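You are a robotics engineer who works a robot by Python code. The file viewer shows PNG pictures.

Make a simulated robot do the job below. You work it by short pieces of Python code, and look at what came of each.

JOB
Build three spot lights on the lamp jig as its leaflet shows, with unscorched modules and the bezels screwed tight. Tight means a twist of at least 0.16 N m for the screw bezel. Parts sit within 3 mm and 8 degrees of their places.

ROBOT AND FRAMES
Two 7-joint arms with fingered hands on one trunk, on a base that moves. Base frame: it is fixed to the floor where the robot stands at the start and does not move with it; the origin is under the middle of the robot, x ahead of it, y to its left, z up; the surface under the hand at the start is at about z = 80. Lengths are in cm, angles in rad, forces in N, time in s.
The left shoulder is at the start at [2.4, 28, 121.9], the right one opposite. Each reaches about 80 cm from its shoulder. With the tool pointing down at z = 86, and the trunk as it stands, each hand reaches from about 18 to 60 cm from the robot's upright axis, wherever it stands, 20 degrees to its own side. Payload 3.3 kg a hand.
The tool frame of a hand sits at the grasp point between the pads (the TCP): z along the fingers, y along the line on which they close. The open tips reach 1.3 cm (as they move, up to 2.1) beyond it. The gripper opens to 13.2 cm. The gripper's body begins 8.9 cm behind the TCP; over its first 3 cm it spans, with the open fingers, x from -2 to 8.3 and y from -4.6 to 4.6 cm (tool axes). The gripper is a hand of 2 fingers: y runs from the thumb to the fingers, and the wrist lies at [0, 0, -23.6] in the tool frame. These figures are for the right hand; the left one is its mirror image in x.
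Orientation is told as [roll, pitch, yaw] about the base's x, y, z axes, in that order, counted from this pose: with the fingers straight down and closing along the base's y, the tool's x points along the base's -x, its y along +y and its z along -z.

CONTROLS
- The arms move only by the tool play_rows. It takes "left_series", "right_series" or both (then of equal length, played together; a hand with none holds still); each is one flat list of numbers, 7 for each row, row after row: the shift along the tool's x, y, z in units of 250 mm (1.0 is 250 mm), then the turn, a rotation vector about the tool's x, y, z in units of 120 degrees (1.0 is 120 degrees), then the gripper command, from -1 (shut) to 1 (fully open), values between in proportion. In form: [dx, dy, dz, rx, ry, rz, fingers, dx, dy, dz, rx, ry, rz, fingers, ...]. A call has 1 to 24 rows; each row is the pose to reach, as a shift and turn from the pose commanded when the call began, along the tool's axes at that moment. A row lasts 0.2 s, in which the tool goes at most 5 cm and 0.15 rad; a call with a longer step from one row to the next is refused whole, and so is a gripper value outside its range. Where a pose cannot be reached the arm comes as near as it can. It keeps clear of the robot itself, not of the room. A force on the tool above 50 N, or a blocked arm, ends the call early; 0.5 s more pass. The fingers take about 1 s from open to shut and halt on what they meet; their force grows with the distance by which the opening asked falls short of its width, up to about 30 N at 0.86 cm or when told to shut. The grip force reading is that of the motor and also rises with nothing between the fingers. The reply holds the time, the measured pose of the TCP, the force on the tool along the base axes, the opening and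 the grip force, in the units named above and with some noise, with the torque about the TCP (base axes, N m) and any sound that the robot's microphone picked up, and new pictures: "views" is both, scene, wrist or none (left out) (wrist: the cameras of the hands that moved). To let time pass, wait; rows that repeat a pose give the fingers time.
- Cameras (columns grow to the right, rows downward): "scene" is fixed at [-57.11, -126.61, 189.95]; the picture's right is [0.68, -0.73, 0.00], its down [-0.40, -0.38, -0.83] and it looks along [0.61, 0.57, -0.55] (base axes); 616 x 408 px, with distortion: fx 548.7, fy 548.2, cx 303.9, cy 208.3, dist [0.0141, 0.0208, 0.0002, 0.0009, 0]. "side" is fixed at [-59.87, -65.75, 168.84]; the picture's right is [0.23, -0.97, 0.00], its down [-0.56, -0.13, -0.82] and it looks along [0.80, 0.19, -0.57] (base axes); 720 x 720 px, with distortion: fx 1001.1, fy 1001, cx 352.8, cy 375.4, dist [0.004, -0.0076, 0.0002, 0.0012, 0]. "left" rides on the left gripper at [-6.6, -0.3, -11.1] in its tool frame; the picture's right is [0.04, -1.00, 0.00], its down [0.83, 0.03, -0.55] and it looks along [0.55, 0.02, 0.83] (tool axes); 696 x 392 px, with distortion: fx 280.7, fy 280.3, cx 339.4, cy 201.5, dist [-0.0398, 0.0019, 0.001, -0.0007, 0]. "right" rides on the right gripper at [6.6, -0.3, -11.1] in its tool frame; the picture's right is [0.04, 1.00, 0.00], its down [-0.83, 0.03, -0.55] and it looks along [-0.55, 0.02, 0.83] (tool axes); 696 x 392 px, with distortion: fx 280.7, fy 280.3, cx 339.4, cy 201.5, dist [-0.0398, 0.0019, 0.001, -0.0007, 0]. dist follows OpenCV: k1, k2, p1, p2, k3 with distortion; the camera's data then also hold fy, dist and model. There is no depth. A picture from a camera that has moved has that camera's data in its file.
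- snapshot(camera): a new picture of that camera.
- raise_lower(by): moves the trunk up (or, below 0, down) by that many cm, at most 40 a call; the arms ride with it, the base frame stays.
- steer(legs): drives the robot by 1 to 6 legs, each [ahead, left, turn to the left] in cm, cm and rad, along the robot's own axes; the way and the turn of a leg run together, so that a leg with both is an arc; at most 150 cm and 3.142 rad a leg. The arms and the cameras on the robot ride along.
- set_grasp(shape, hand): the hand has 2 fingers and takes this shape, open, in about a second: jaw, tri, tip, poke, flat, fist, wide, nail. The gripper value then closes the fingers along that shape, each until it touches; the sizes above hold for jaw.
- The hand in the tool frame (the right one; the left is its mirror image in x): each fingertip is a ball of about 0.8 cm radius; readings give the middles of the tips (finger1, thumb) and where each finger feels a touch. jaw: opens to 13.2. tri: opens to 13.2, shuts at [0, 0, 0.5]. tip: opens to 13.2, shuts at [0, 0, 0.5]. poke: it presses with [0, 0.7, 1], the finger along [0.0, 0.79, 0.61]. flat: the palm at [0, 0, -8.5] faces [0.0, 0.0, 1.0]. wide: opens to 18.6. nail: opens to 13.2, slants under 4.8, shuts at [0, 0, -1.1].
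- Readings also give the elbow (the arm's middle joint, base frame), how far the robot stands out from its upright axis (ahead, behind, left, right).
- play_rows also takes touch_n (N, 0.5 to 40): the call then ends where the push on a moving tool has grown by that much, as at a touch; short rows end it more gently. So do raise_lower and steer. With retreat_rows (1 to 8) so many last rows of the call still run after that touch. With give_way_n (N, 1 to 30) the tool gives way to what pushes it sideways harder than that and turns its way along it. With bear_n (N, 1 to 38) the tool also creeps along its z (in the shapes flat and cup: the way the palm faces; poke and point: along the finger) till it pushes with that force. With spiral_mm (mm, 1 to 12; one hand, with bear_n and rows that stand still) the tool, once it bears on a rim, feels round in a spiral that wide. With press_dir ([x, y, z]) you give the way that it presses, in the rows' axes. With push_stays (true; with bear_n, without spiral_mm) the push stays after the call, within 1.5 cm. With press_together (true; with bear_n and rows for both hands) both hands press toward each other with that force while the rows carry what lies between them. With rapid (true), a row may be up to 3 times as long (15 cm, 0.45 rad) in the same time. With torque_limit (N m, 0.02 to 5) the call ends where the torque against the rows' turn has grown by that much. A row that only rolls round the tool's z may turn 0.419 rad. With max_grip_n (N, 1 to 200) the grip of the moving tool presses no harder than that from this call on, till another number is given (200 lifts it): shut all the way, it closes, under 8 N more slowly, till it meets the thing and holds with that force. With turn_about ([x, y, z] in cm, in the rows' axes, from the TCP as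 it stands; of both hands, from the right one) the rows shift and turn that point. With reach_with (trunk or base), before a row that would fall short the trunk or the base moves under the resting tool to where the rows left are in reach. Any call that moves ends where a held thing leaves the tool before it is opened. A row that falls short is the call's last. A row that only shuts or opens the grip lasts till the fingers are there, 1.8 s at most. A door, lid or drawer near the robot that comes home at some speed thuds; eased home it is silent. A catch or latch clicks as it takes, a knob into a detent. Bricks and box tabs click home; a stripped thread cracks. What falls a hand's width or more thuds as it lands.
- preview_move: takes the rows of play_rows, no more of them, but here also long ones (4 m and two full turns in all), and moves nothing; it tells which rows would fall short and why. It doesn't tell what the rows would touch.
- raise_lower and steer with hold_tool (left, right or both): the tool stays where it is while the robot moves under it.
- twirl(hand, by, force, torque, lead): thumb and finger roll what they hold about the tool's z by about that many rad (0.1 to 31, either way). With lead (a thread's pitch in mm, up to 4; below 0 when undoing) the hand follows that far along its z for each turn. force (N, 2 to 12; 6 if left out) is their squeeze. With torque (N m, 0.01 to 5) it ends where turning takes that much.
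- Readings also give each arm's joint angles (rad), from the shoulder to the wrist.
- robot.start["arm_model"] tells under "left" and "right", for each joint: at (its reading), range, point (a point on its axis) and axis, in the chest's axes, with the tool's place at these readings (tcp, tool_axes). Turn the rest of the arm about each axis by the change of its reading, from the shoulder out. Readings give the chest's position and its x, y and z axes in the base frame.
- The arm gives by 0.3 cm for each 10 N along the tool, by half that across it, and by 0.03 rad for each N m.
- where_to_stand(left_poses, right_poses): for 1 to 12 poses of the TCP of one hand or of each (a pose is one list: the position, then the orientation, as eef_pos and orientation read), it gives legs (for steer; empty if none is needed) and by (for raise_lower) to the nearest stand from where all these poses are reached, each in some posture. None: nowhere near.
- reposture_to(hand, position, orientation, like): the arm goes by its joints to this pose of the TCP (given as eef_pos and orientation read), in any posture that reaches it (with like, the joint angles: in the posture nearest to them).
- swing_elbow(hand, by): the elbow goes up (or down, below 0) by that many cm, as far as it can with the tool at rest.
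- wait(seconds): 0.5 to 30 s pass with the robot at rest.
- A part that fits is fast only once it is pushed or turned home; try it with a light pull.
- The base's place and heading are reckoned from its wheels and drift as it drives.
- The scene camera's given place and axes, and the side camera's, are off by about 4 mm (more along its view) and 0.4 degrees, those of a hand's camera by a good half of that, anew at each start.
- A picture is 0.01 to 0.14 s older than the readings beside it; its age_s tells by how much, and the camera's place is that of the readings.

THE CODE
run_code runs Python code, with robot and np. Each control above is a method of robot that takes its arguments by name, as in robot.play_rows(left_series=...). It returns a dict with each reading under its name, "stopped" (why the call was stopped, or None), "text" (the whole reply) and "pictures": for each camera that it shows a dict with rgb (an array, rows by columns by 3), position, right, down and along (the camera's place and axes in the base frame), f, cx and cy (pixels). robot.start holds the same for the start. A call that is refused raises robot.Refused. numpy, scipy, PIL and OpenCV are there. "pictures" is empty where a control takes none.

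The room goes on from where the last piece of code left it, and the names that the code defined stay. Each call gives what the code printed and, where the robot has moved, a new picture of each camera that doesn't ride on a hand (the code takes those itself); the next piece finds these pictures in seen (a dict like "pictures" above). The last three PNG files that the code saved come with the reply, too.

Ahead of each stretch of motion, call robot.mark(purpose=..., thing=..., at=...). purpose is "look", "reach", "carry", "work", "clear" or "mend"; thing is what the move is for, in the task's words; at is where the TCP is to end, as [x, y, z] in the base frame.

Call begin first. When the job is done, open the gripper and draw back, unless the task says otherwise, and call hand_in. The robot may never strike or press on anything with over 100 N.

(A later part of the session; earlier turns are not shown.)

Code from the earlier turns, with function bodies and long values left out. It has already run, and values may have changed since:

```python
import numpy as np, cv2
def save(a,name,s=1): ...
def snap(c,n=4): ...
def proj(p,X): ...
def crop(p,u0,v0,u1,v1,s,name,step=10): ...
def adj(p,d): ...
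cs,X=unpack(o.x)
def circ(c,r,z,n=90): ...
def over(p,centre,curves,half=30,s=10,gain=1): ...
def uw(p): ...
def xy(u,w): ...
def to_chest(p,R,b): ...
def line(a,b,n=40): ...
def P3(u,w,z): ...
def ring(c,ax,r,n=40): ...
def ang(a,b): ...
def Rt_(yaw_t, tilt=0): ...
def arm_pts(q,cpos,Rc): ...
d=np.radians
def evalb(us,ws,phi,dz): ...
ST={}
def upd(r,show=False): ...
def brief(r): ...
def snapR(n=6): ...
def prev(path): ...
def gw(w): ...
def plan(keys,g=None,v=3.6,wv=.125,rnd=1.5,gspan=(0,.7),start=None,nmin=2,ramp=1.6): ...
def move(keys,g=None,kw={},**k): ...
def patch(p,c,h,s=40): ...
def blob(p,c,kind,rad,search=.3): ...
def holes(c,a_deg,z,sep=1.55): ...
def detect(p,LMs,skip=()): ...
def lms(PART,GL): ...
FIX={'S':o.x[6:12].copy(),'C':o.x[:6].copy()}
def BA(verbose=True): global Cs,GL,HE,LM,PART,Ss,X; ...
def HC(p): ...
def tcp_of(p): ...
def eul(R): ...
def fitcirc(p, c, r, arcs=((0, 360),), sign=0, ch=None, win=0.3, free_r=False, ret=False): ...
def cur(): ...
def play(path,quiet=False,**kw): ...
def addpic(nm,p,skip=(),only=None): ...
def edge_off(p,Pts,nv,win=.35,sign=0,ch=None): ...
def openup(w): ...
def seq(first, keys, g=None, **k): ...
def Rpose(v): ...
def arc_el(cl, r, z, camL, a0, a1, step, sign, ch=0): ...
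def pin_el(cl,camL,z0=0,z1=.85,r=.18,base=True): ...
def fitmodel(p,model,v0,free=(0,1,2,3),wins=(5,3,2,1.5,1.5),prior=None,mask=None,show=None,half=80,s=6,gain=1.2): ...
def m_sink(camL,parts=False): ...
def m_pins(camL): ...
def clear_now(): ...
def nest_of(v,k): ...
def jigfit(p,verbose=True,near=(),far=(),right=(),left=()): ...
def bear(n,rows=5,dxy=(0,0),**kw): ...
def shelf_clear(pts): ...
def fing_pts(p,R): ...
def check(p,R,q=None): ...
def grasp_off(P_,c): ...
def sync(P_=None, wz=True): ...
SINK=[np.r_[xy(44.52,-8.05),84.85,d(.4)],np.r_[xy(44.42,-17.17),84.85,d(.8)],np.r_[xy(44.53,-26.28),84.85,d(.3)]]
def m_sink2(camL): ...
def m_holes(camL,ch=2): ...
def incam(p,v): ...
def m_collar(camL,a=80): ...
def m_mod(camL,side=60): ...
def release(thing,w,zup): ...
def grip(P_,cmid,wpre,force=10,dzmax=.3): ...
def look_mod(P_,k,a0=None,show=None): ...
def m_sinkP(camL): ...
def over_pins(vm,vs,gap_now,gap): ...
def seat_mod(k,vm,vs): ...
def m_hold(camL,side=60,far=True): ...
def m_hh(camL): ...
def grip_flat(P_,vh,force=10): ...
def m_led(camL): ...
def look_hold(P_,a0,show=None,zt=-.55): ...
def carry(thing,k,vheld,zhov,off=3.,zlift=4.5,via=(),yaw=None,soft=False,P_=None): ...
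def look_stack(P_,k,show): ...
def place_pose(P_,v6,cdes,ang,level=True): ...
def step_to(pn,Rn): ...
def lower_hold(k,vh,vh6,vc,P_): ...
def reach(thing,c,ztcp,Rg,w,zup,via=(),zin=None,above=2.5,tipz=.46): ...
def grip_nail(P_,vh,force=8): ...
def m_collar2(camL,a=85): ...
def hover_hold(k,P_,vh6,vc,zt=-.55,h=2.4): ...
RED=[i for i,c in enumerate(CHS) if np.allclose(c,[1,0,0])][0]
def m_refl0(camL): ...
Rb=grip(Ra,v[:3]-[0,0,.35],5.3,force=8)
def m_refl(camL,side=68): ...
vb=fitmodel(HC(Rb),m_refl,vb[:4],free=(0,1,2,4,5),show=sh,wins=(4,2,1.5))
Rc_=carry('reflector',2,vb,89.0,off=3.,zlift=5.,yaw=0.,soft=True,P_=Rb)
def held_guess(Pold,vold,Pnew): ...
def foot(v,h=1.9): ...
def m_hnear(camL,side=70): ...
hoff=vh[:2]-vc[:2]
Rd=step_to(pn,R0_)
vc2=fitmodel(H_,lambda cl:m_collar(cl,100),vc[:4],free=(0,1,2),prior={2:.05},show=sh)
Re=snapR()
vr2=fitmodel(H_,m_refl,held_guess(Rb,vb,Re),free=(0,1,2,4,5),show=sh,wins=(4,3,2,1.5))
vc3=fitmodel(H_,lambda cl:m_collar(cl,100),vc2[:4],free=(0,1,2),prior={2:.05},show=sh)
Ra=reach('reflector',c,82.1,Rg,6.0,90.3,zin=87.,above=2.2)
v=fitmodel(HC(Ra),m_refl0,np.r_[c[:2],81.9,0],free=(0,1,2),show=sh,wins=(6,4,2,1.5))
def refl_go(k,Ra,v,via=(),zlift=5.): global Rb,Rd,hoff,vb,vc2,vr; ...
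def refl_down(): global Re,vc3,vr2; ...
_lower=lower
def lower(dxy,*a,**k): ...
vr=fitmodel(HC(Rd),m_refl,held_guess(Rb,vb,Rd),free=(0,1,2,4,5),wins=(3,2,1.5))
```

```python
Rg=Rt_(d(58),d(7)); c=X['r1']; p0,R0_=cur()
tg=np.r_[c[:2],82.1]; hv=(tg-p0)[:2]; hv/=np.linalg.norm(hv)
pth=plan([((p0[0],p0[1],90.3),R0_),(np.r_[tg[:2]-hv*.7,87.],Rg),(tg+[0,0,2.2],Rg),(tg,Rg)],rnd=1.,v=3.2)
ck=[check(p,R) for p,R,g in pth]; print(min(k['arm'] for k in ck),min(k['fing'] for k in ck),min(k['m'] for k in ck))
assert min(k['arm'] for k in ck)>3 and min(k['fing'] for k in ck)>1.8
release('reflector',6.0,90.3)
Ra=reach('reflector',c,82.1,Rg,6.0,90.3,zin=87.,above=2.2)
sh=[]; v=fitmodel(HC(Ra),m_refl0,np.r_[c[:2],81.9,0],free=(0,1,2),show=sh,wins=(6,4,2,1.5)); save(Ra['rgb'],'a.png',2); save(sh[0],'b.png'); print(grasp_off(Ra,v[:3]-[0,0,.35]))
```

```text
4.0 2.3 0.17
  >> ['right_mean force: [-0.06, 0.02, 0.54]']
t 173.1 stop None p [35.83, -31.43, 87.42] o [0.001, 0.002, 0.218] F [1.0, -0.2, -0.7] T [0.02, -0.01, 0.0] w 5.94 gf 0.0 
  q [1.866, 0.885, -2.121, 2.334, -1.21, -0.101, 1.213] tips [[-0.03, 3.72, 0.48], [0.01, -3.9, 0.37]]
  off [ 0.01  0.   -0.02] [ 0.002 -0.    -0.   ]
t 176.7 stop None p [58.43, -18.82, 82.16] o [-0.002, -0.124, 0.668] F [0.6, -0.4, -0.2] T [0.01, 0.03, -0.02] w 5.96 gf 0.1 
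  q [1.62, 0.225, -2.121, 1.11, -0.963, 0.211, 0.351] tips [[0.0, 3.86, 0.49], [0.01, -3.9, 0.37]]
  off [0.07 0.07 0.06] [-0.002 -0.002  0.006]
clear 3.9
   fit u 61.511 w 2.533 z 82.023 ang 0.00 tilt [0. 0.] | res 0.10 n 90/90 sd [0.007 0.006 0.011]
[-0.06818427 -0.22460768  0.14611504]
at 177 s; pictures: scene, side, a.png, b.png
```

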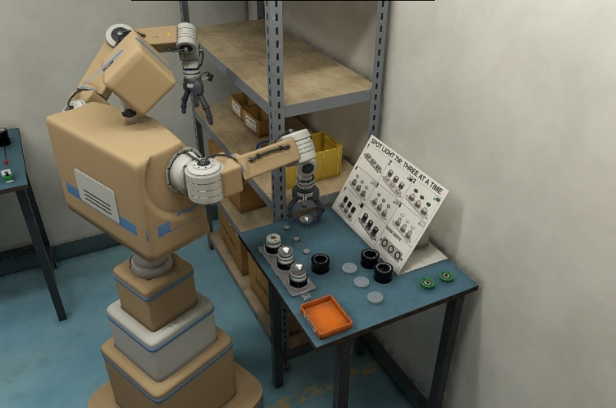

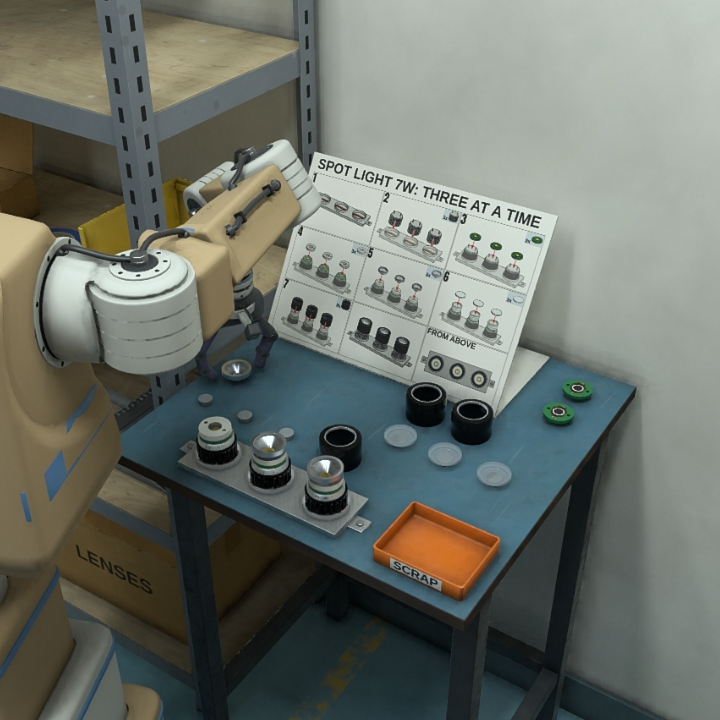

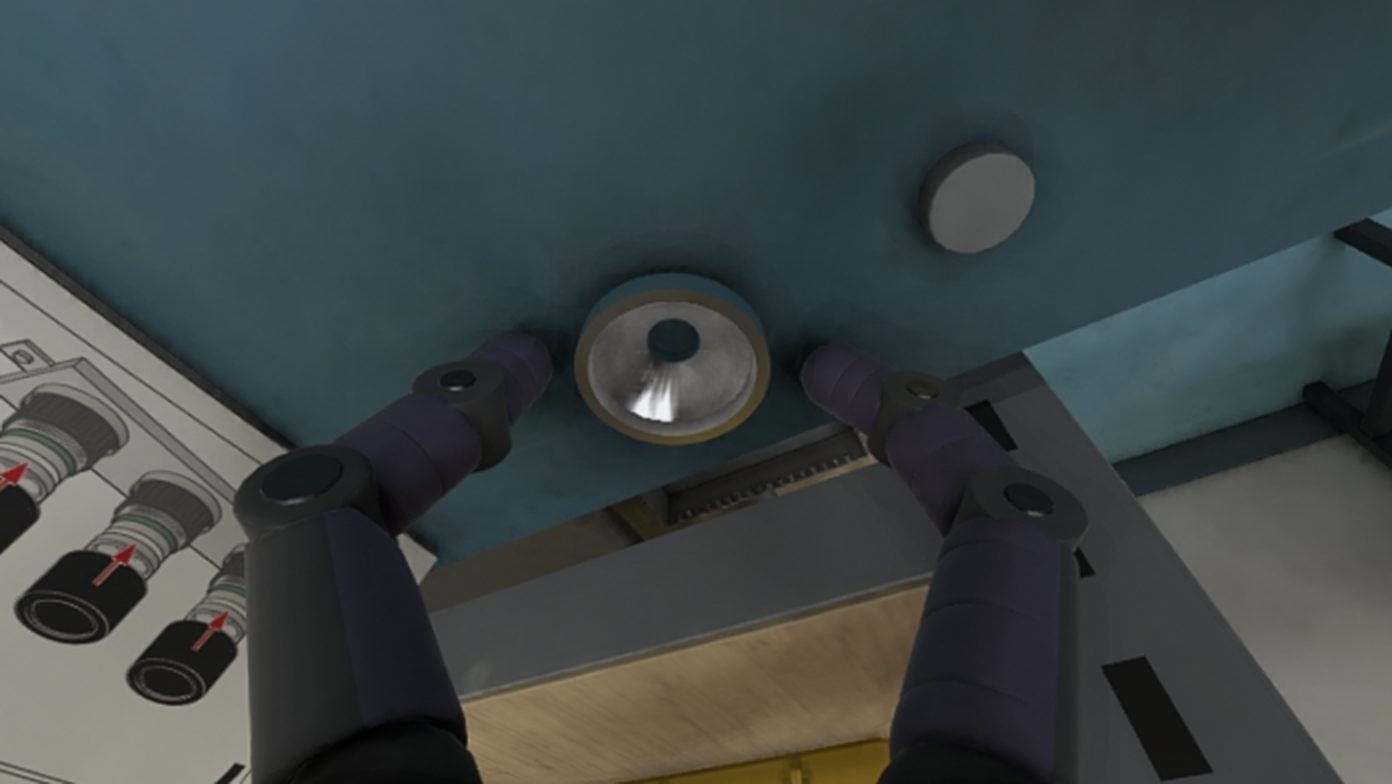

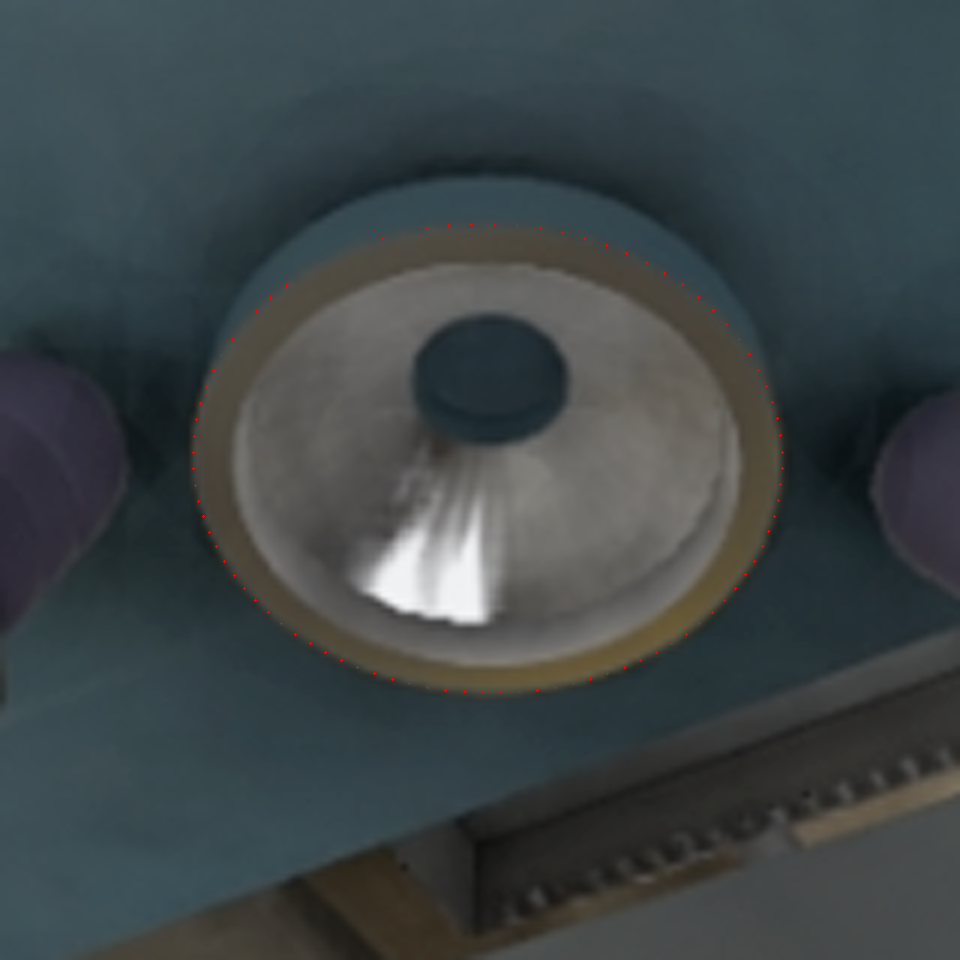

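```python
p0,R0_=cur()
for pp_ in (np.r_[SINK[0][:2],87.5],np.r_[SINK[0][:2],90.5],P3(46.07,-5.4,89.1),P3(56,-.3,88),p0+[0,0,5]): print(check(pp_,R0_))
assert check(np.r_[SINK[0][:2],89],R0_)['m']>.08
refl_go(0,Ra,v)
vr=fitmodel(HC(Rd),m_refl,held_guess(Rb,vb,Rd),free=(0,1,2,4,5),wins=(3,2,1.5))
```

```text
{'m': 0.24, 'arm': 16.1, 'fing': 17.5, 'j7': 0.95}
{'m': 0.19, 'arm': 16.4, 'fing': 17.5, 'j7': 1.0}
{'m': 0.34, 'arm': 13.3, 'fing': 14.5, 'j7': 0.95}
{'m': 0.45, 'arm': 6.5, 'fing': 5.3, 'j7': 0.59}
{'m': 0.44, 'arm': 4.2, 'fing': 2.3, 'j7': 0.39}
grasp offset (tool) [-0.07 -0.22  0.13]
  >> ['right_touch: [[0.11, 2.31, 0.44], [0.04, -2.3, 0.45]]']
t 178.0 stop None p [58.54, -18.87, 82.04] o [-0.002, -0.124, 0.668] F [-0.6, -0.3, 0.5] T [0.03, 0.01, 0.01] w 4.22 gf 8.4 
  q [1.614, 0.223, -2.126, 1.094, -0.958, 0.218, 0.342] tips [[-0.03, 2.87, 0.55], [0.01, -2.92, 0.37]]
  off [-0.03  0.14  0.06] [-0.002 -0.002  0.006]
   fit u 61.440 w 2.470 z 81.952 ang 0.00 tilt [-0. -0.] | res 0.09 n 108/113 sd [0.01  0.009 0.019 0.003 0.003]
[-0.04986237 -0.06924769 -0.36233368]
  >> ['right_touch: [[0.15, 2.18, 0.58], [0.09, -2.27, 0.5]]']
t 181.5 stop None p [41.39, -21.22, 89.06] o [-0.002, -0.124, 0.668] F [0.2, 0.1, 0.5] T [0.01, 0.01, 0.02] w 4.12 gf 8.0 
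  q [1.855, 0.585, -2.012, 2.19, -1.134, -0.091, 0.937] tips [[-0.03, 2.87, 0.55], [0.01, -2.92, 0.37]]
  off [ 0.07 -0.23 -0.03] [-0.002 -0.002  0.006]
   fit u 46.181 w -5.869 z 88.809 ang 0.08 tilt [-0.4 -0.2] | res 0.12 n 87/113 sd [0.01  0.009 0.022 0.004 0.005]
   fit u 44.421 w -8.017 z 86.031 ang 1.16 tilt [0. 0.] | res 0.22 n 98/119 sd [0.006 0.006 0.022 0.004]
   fit u 44.437 w -8.015 z 84.678 ang 0.00 tilt [0. 0.] | res 0.10 n 48/53 sd [0.005 0.005 0.029]
hole - collar [-0.016  0.003] slip [-0.05 -0.12 -0.04]
  >> ['right_touch: [[0.1, 2.21, 0.61], [0.14, -2.3, 0.54]]']
t 182.8 stop None p [39.02, -22.71, 88.51] o [0.0, -0.124, 0.668] F [0.7, -0.5, -0.2] T [-0.01, -0.02, 0.02] w 4.12 gf 8.0 
  q [1.845, 0.641, -2.028, 2.304, -1.143, -0.154, 0.984] tips [[-0.03, 2.87, 0.55], [0.01, -2.92, 0.37]]
  off [ 0.14 -0.21 -0.06] [ 0.    -0.002  0.006]
   fit u 44.401 w -7.883 z 88.245 ang -0.10 tilt [ 0.2 -0.2] | res 0.11 n 76/113 sd [0.011 0.009 0.023 0.005 0.004]
   fit u 44.445 w -7.876 z 84.695 ang 0.00 tilt [0. 0.] | res 0.10 n 36/41 sd [0.012 0.01  0.044]
foot - hole [0.007 0.088] [-0.021  0.008] gap 0.3985929144748126
   fit u 44.401 w -7.883 z 88.245 ang -0.10 tilt [ 0.2 -0.2] | res 0.11 n 76/113 sd [0.011 0.009 0.023 0.005 0.004]
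at 183 s; pictures: scene, side, a.png, b.png
```

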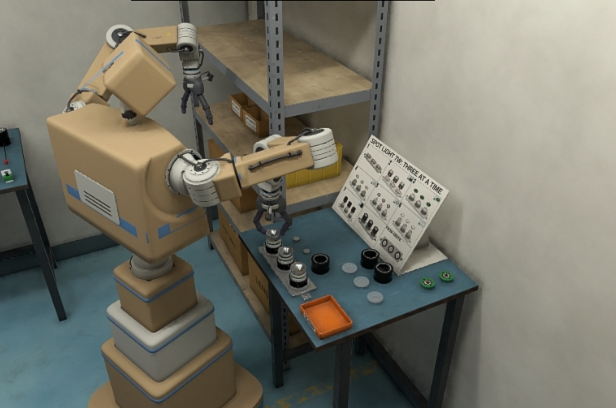

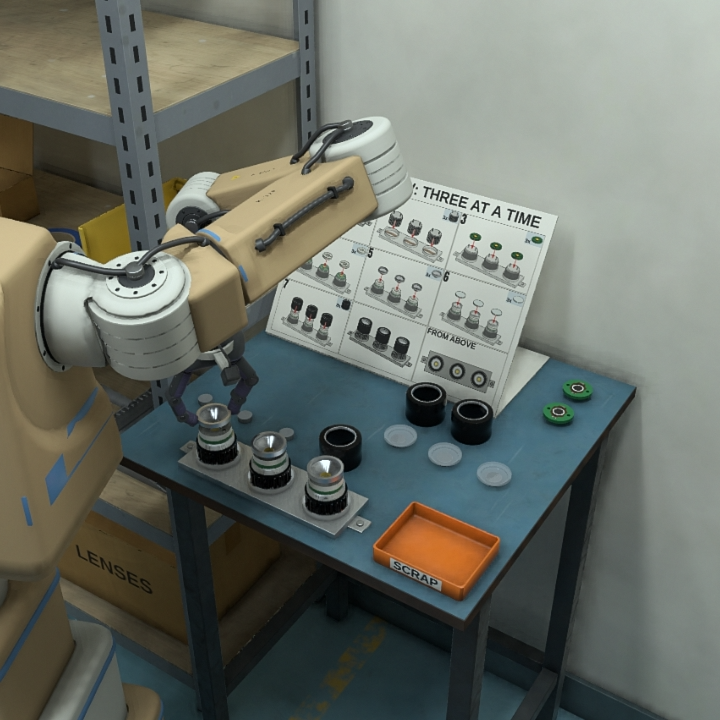

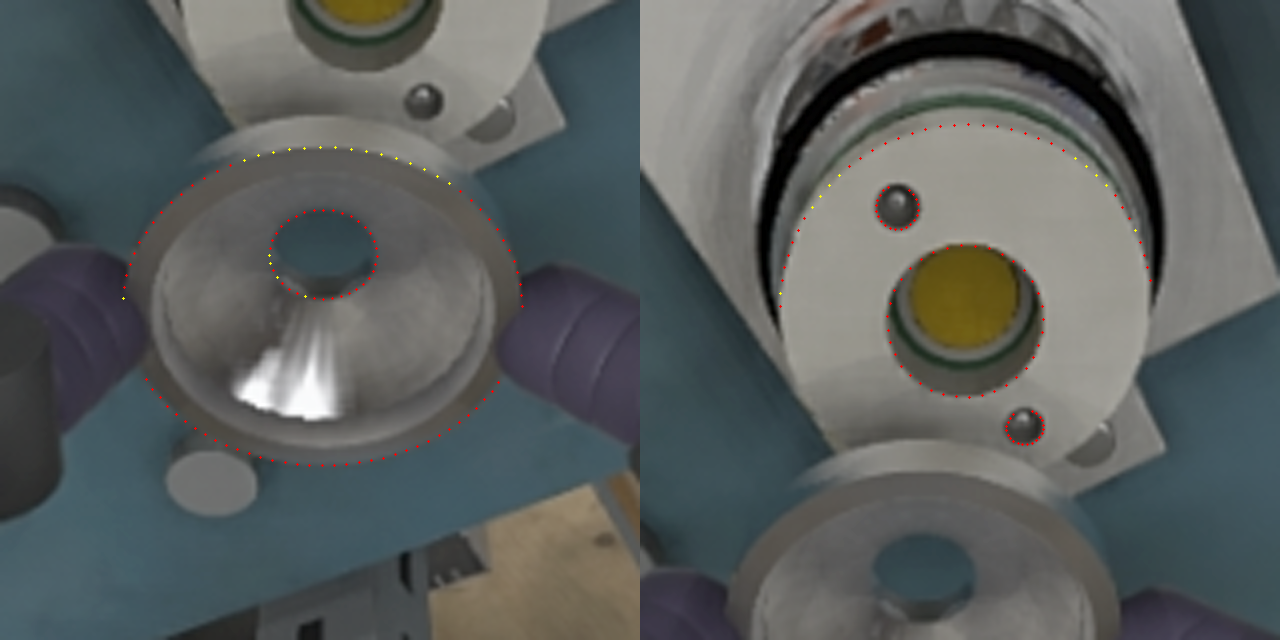

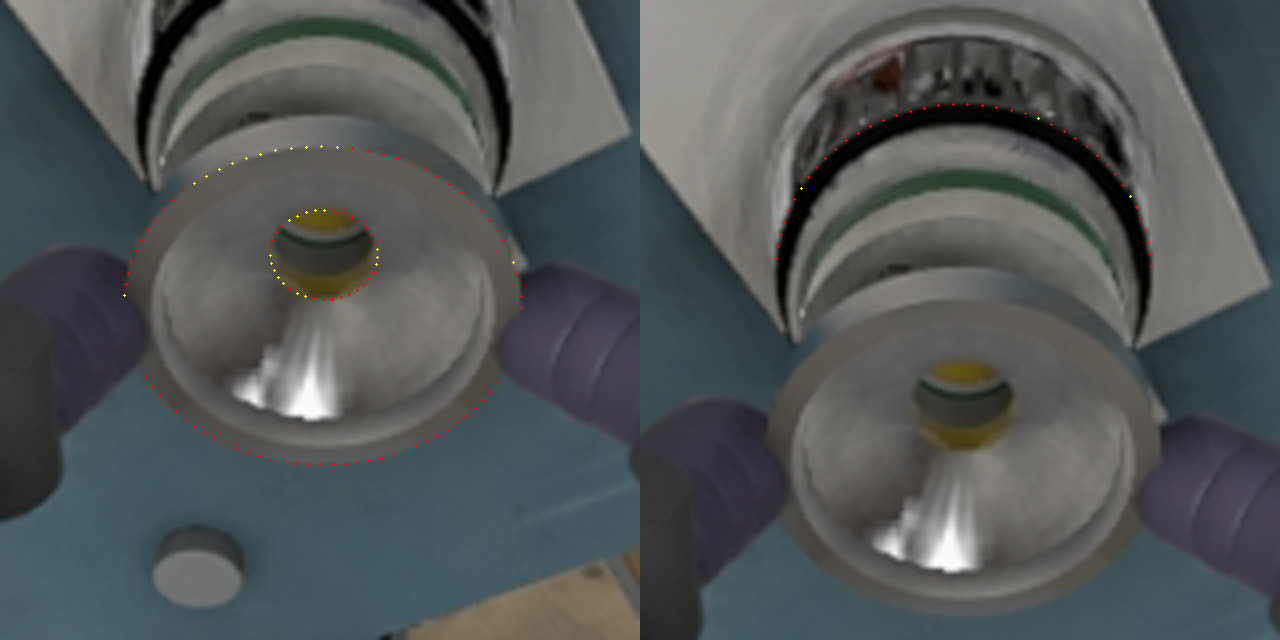

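```python
h=refl_down()
Sn=adj(snap('side',16),FIX['S']); ims=[]
for k in ('l1','l2','l3'):
    c=X[k]; ims.append(over(Sn,c,[circ(c,2.3,81.4,40),circ(c,2.3,81.0,40)],21,12,1.0))
save(np.hstack(ims),'a.png')
crop(HC(Ra),0,0,10,10,1,None,0)
H_=HC(Rc_); ims=[]
for k in ('l1','l3'):
    c=X[k]; print(proj(H_,c)); ims.append(over(H_,c,[circ(c,2.3,81.4,40)],40,9,1.0))
save(np.hstack(ims),'b.png')
```

```text
>> ['right_touch: [[0.08, 2.22, 0.48], [0.13, -2.35, 0.52]]', "stopped in row 10 (right hand): the force on the tool changed by as much as was asked; the commanded pose now lies on the row's line, as far along as the tool got"]
t 185.5 stop stopped in row 10 (right hand): the force on the tool changed by as much as was asked; the commanded pose now lies on the row's line, as far along as the tool got p [39.09, -22.76, 87.55] o [-0.002, -0.124, 0.668] F [0.1, -0.2, 1.0] T [0.0, 0.03, -0.01] w 4.12 gf 7.6 
  q [1.827, 0.632, -2.061, 2.288, -1.114, -0.185, 0.965] tips [[-0.03, 2.87, 0.55], [0.01, -2.92, 0.37]]
  off [0. 0. 0.] [0. 0. 0.]
   fit u 44.396 w -7.920 z 87.322 ang -0.02 tilt [ 0.  -0.3] | res 0.12 n 72/113 sd [0.012 0.01  0.024 0.005 0.004]
   fit u 44.410 w -7.843 z 84.654 ang 0.00 tilt [0. 0.] | res 0.10 n 38/41 sd [0.012 0.01  0.041]
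top over sink 2.668171146747298 foot - hole [-0.013 -0.074] [ 0.05300768 -0.12398919 -0.33776067]
[250.00375739 255.3103597 ]
[ 75.85276855 192.28614559]
at 185 s; pictures: scene, side, c.png, a.png, b.png
```

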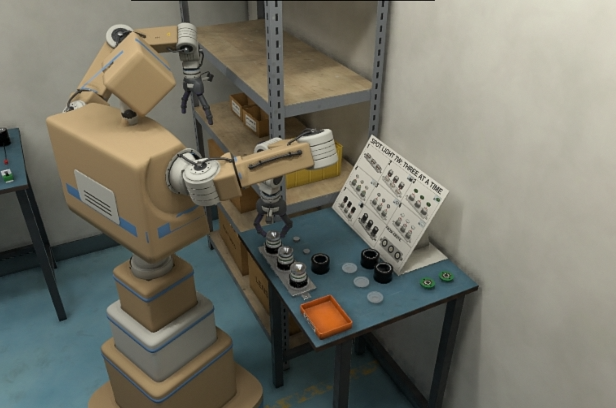

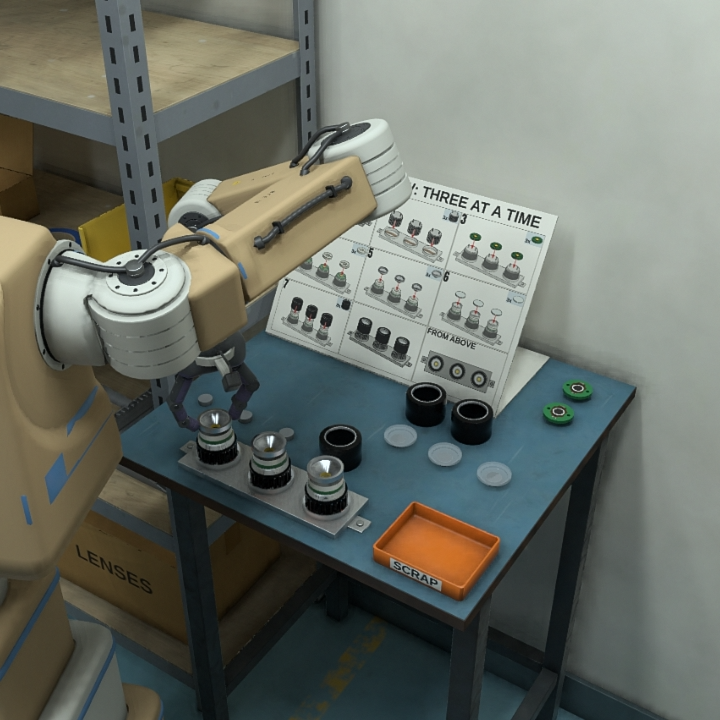

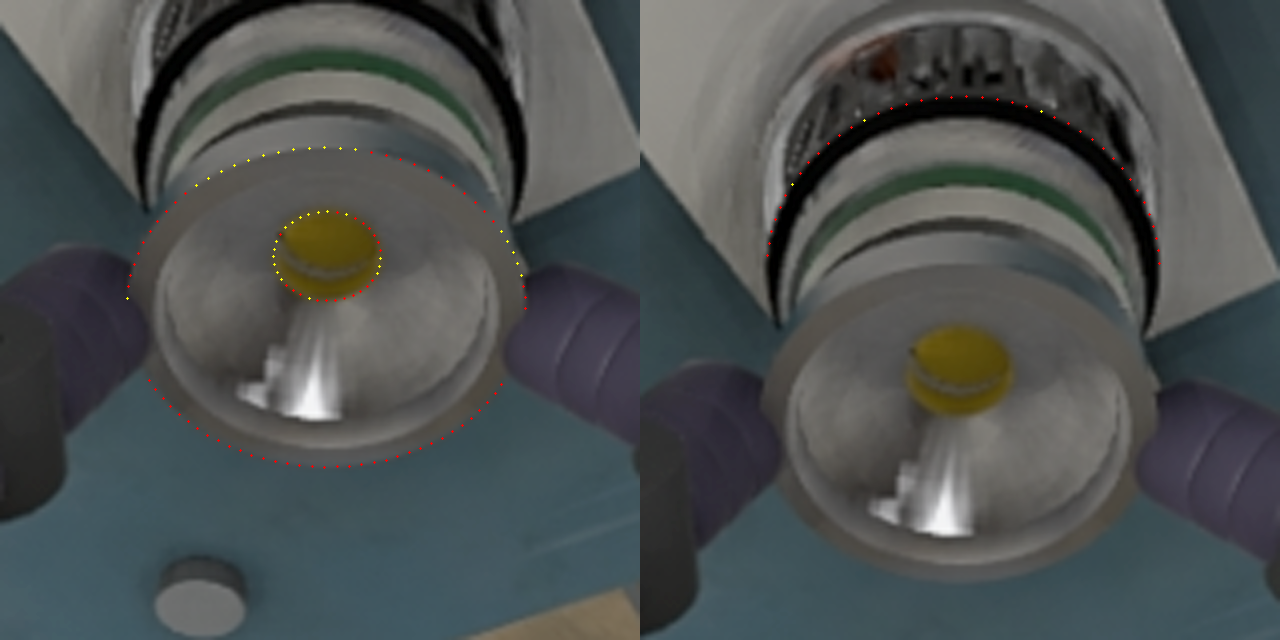

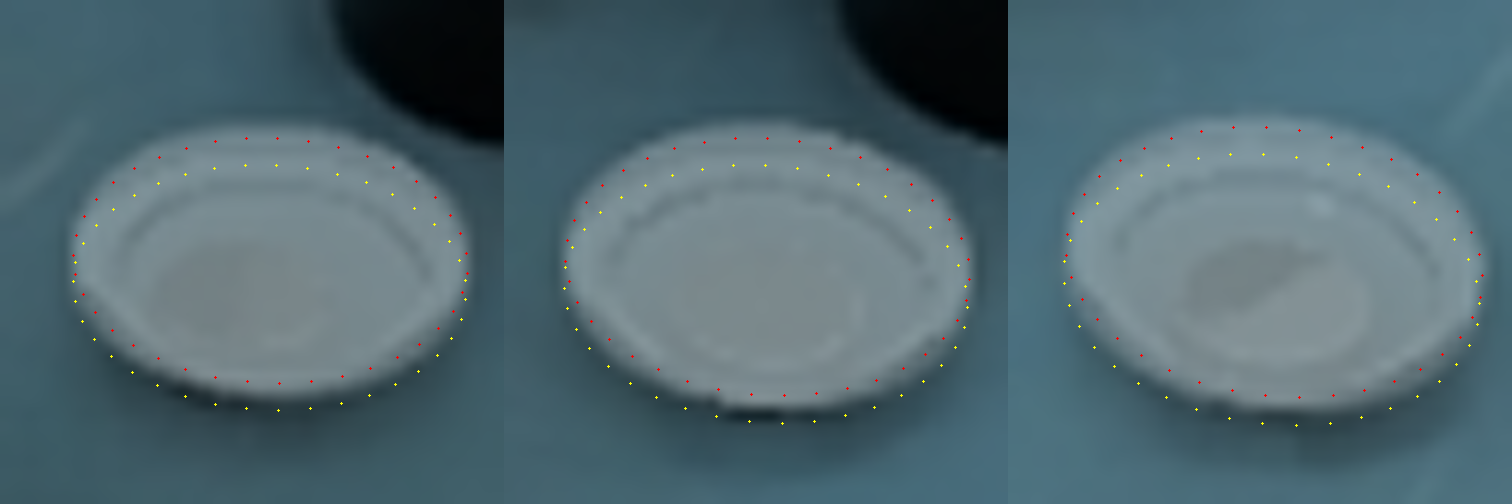

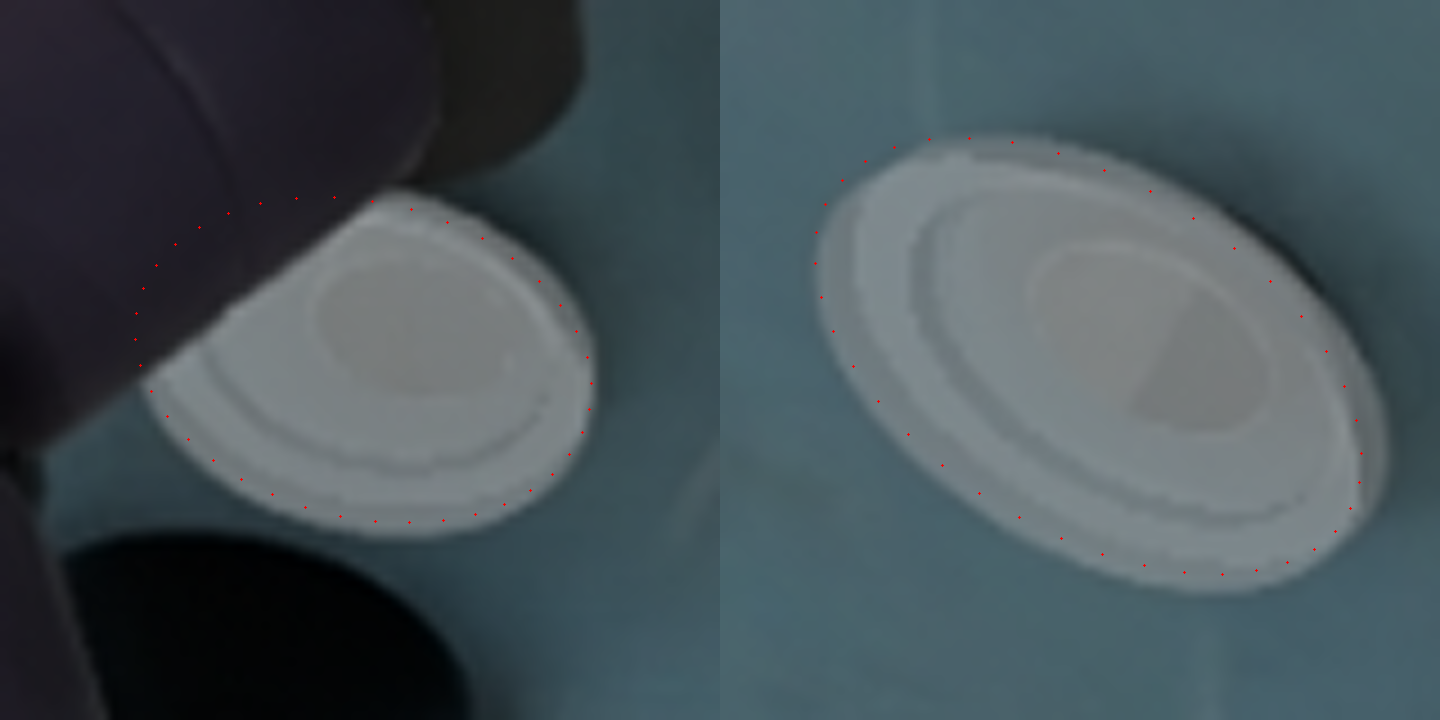

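```python
LN=dict(r=2.3,t=.3)
def m_lens(camL,far=80,near=80): return arc_el((0,0),LN['r'],0,camL,-far,far,4,-1,RED)+arc_el((0,0),LN['r'],-LN['t'],camL,180-near,180+near,4,-1,RED)
H_=HC(Rc_); Cn=adj(snap('scene',16),FIX['C'])
for t_ in (.2,.3,.4,.5):
    LN['t']=t_; print(t_)
    for z in (81.4,81.6):
        v=fitmodel(H_,m_lens,np.r_[X['l3'][:2],z,0],free=(0,1),wins=(4,3,2,1.5))
        v=fitmodel(Sn,m_lens,np.r_[X['l3'][:2],z,0],free=(0,1),wins=(3,2,1.5))
LN['t']=.3; sh=[]
v=fitmodel(H_,m_lens,np.r_[X['l3'][:2],81.4,0],free=(0,1,2),wins=(4,3,2,1.5))
save(over(H_,v[:3],[circ(v,2.3,v[2]),circ(v,2.3,v[2]-.3),circ(v,1.85,v[2]-.6),circ(v,1.0,80.8)],40,14,1.),'a.png')
for k in ('l1','l2','l3'): v=fitmodel(Sn,m_lens,np.r_[X[k][:2],81.45,0],free=(0,1),wins=(3,2,1.5))
```

```text
0.2
   fit u 61.693 w -41.629 z 81.400 ang 0.00 tilt [0. 0.] | res 0.06 n 48/82 sd [0.009 0.008]
   fit u 61.607 w -41.555 z 81.400 ang 0.00 tilt [0. 0.] | res 0.26 n 50/82 sd [0.016 0.013]
   fit u 61.437 w -41.452 z 81.600 ang 0.00 tilt [0. 0.] | res 0.25 n 50/82 sd [0.009 0.009]
   fit u 61.370 w -41.656 z 81.600 ang 0.00 tilt [0. 0.] | res 0.30 n 60/82 sd [0.016 0.013]
0.3
   fit u 61.624 w -41.597 z 81.400 ang 0.00 tilt [0. 0.] | res 0.43 n 50/82 sd [0.01 0.01]
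   fit u 61.608 w -41.553 z 81.400 ang 0.00 tilt [0. 0.] | res 0.15 n 76/82 sd [0.013 0.013]
   fit u 61.418 w -41.447 z 81.600 ang 0.00 tilt [0. 0.] | res 0.20 n 81/82 sd [0.008 0.007]
   fit u 61.387 w -41.649 z 81.600 ang 0.00 tilt [0. 0.] | res 0.11 n 76/82 sd [0.013 0.013]
0.4
   fit u 61.687 w -41.625 z 81.400 ang 0.00 tilt [0. 0.] | res 0.10 n 81/82 sd [0.007 0.006]
   fit u 61.659 w -41.539 z 81.400 ang 0.00 tilt [0. 0.] | res 0.11 n 75/82 sd [0.013 0.013]
   fit u 61.475 w -41.482 z 81.600 ang 0.00 tilt [0. 0.] | res 0.20 n 78/82 sd [0.008 0.007]
   fit u 61.443 w -41.635 z 81.600 ang 0.00 tilt [0. 0.] | res 0.12 n 74/82 sd [0.013 0.013]
0.5
   fit u 61.748 w -41.663 z 81.400 ang 0.00 tilt [0. 0.] | res 0.32 n 74/82 sd [0.008 0.009]
   fit u 61.691 w -41.527 z 81.400 ang 0.00 tilt [0. 0.] | res 0.35 n 62/82 sd [0.017 0.015]
   fit u 61.573 w -41.559 z 81.600 ang 0.00 tilt [0. 0.] | res 0.38 n 42/82 sd [0.009 0.008]
   fit u 61.472 w -41.623 z 81.600 ang 0.00 tilt [0. 0.] | res 0.35 n 60/82 sd [0.017 0.015]
   fit u 61.296 w -41.365 z 81.717 ang 0.00 tilt [0. 0.] | res 0.11 n 78/82 sd [0.029 0.039 0.037]
   fit u 61.641 w -26.870 z 81.450 ang 0.00 tilt [0. 0.] | res 0.20 n 81/82 sd [0.015 0.013]
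   fit u 61.534 w -34.070 z 81.450 ang 0.00 tilt [0. 0.] | res 0.20 n 79/82 sd [0.014 0.012]
   fit u 61.555 w -41.576 z 81.450 ang 0.00 tilt [0. 0.] | res 0.11 n 76/82 sd [0.013 0.013]
at 185 s; pictures: a.png
```

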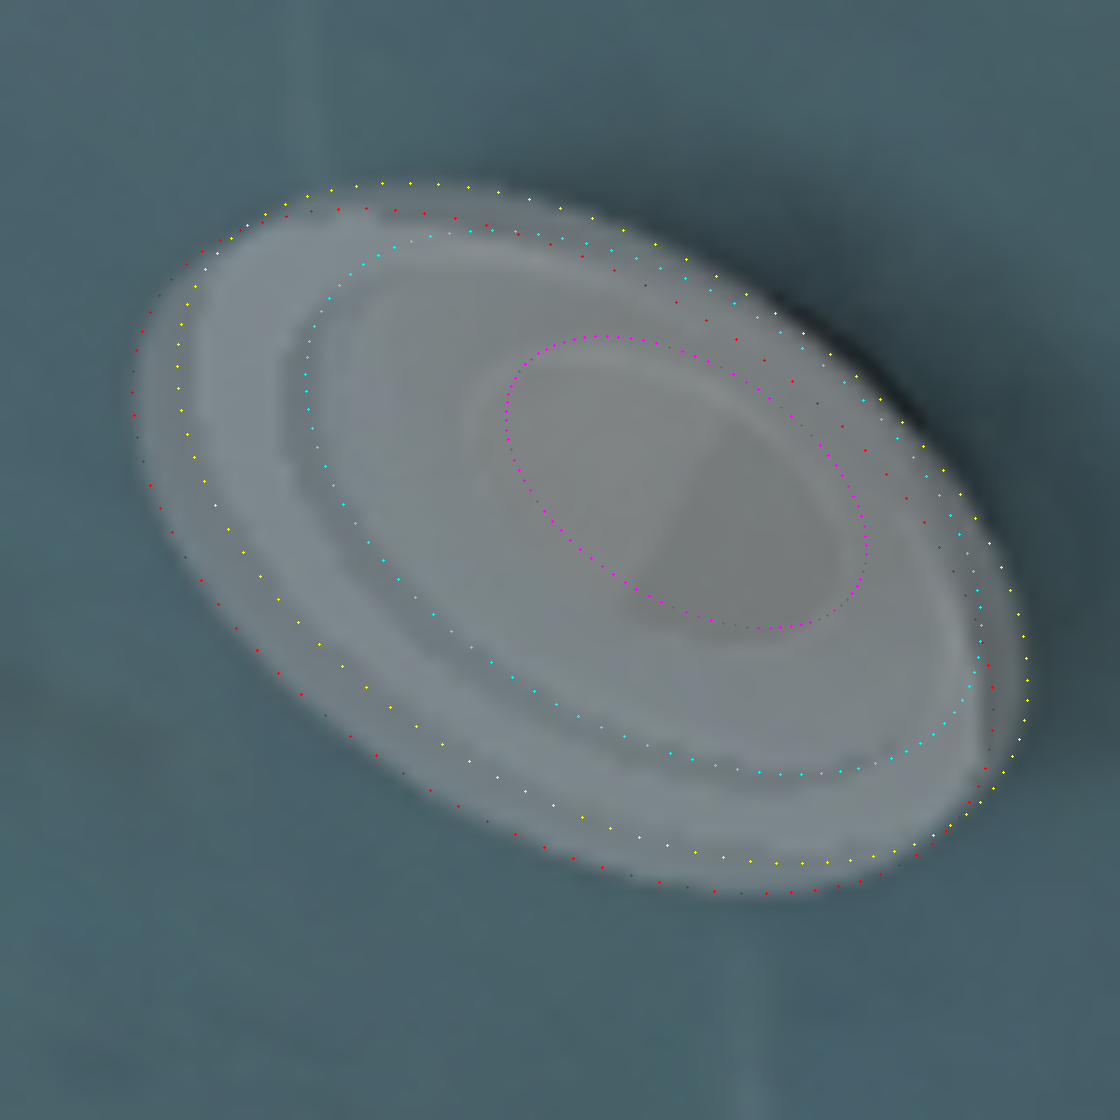

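```python
LN['t']=.36
for k,(u_,w_) in dict(l1=(61.66,-26.88),l2=(61.55,-34.08),l3=(61.57,-41.58)).items(): X[k]=np.r_[xy(u_,w_),81.48]
release('reflector',6.0,90.3)
Rg=Rt_(d(28),0); c=X['l3']
Ra=reach('lens',c,81.85,Rg,6.0,90.3,via=[(P3(53,-22,90.2),Rt_(d(43),d(3.5)))],zin=86.3,above=2.0)
sh=[]; v=fitmodel(HC(Ra),lambda cl:m_lens(cl,80,75),np.r_[c,0],free=(0,1,2),show=sh,wins=(6,4,2,1.5)); save(Ra['rgb'],'a.png',2); save(sh[0],'b.png'); print(grasp_off(Ra,v[:3]-[0,0,.18]))
Sn=adj(snap('side',6),FIX['S']); crop(Sn,185,395,375,535,6,'c.png',0)
```

```text
>> ['right_mean force: [-0.06, -0.05, 0.57]']
t 186.7 stop None p [39.08, -22.75, 87.48] o [-0.002, -0.124, 0.668] F [-0.5, -0.1, 0.1] T [-0.01, -0.01, 0.01] w 6.01 gf 0.1 
  q [1.826, 0.63, -2.061, 2.285, -1.112, -0.187, 0.963] tips [[-0.04, 3.77, 0.47], [0.0, -3.87, 0.39]]
  off [-0.01  0.01 -0.07] [0. 0. 0.]
t 190.4 stop None p [43.44, -60.22, 81.68] o [0.005, 0.001, 0.138] F [0.4, 1.2, 0.3] T [0.02, 0.01, 0.0] w 6.01 gf 0.2 
  q [1.646, 1.187, -2.133, 1.14, -1.105, 0.227, -0.087] tips [[-0.04, 3.77, 0.47], [0.0, -3.87, 0.39]]
  off [-0.11 -0.03 -0.17] [ 0.005  0.001 -0.   ]
clear 44.2
   fit u 61.587 w -41.535 z 81.504 ang 0.00 tilt [0. 0.] | res 0.10 n 79/79 sd [0.007 0.004 0.012]
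[-0.16488197  0.02217259 -0.05852591]
at 190 s; pictures: scene, side, a.png, b.png, c.png
```

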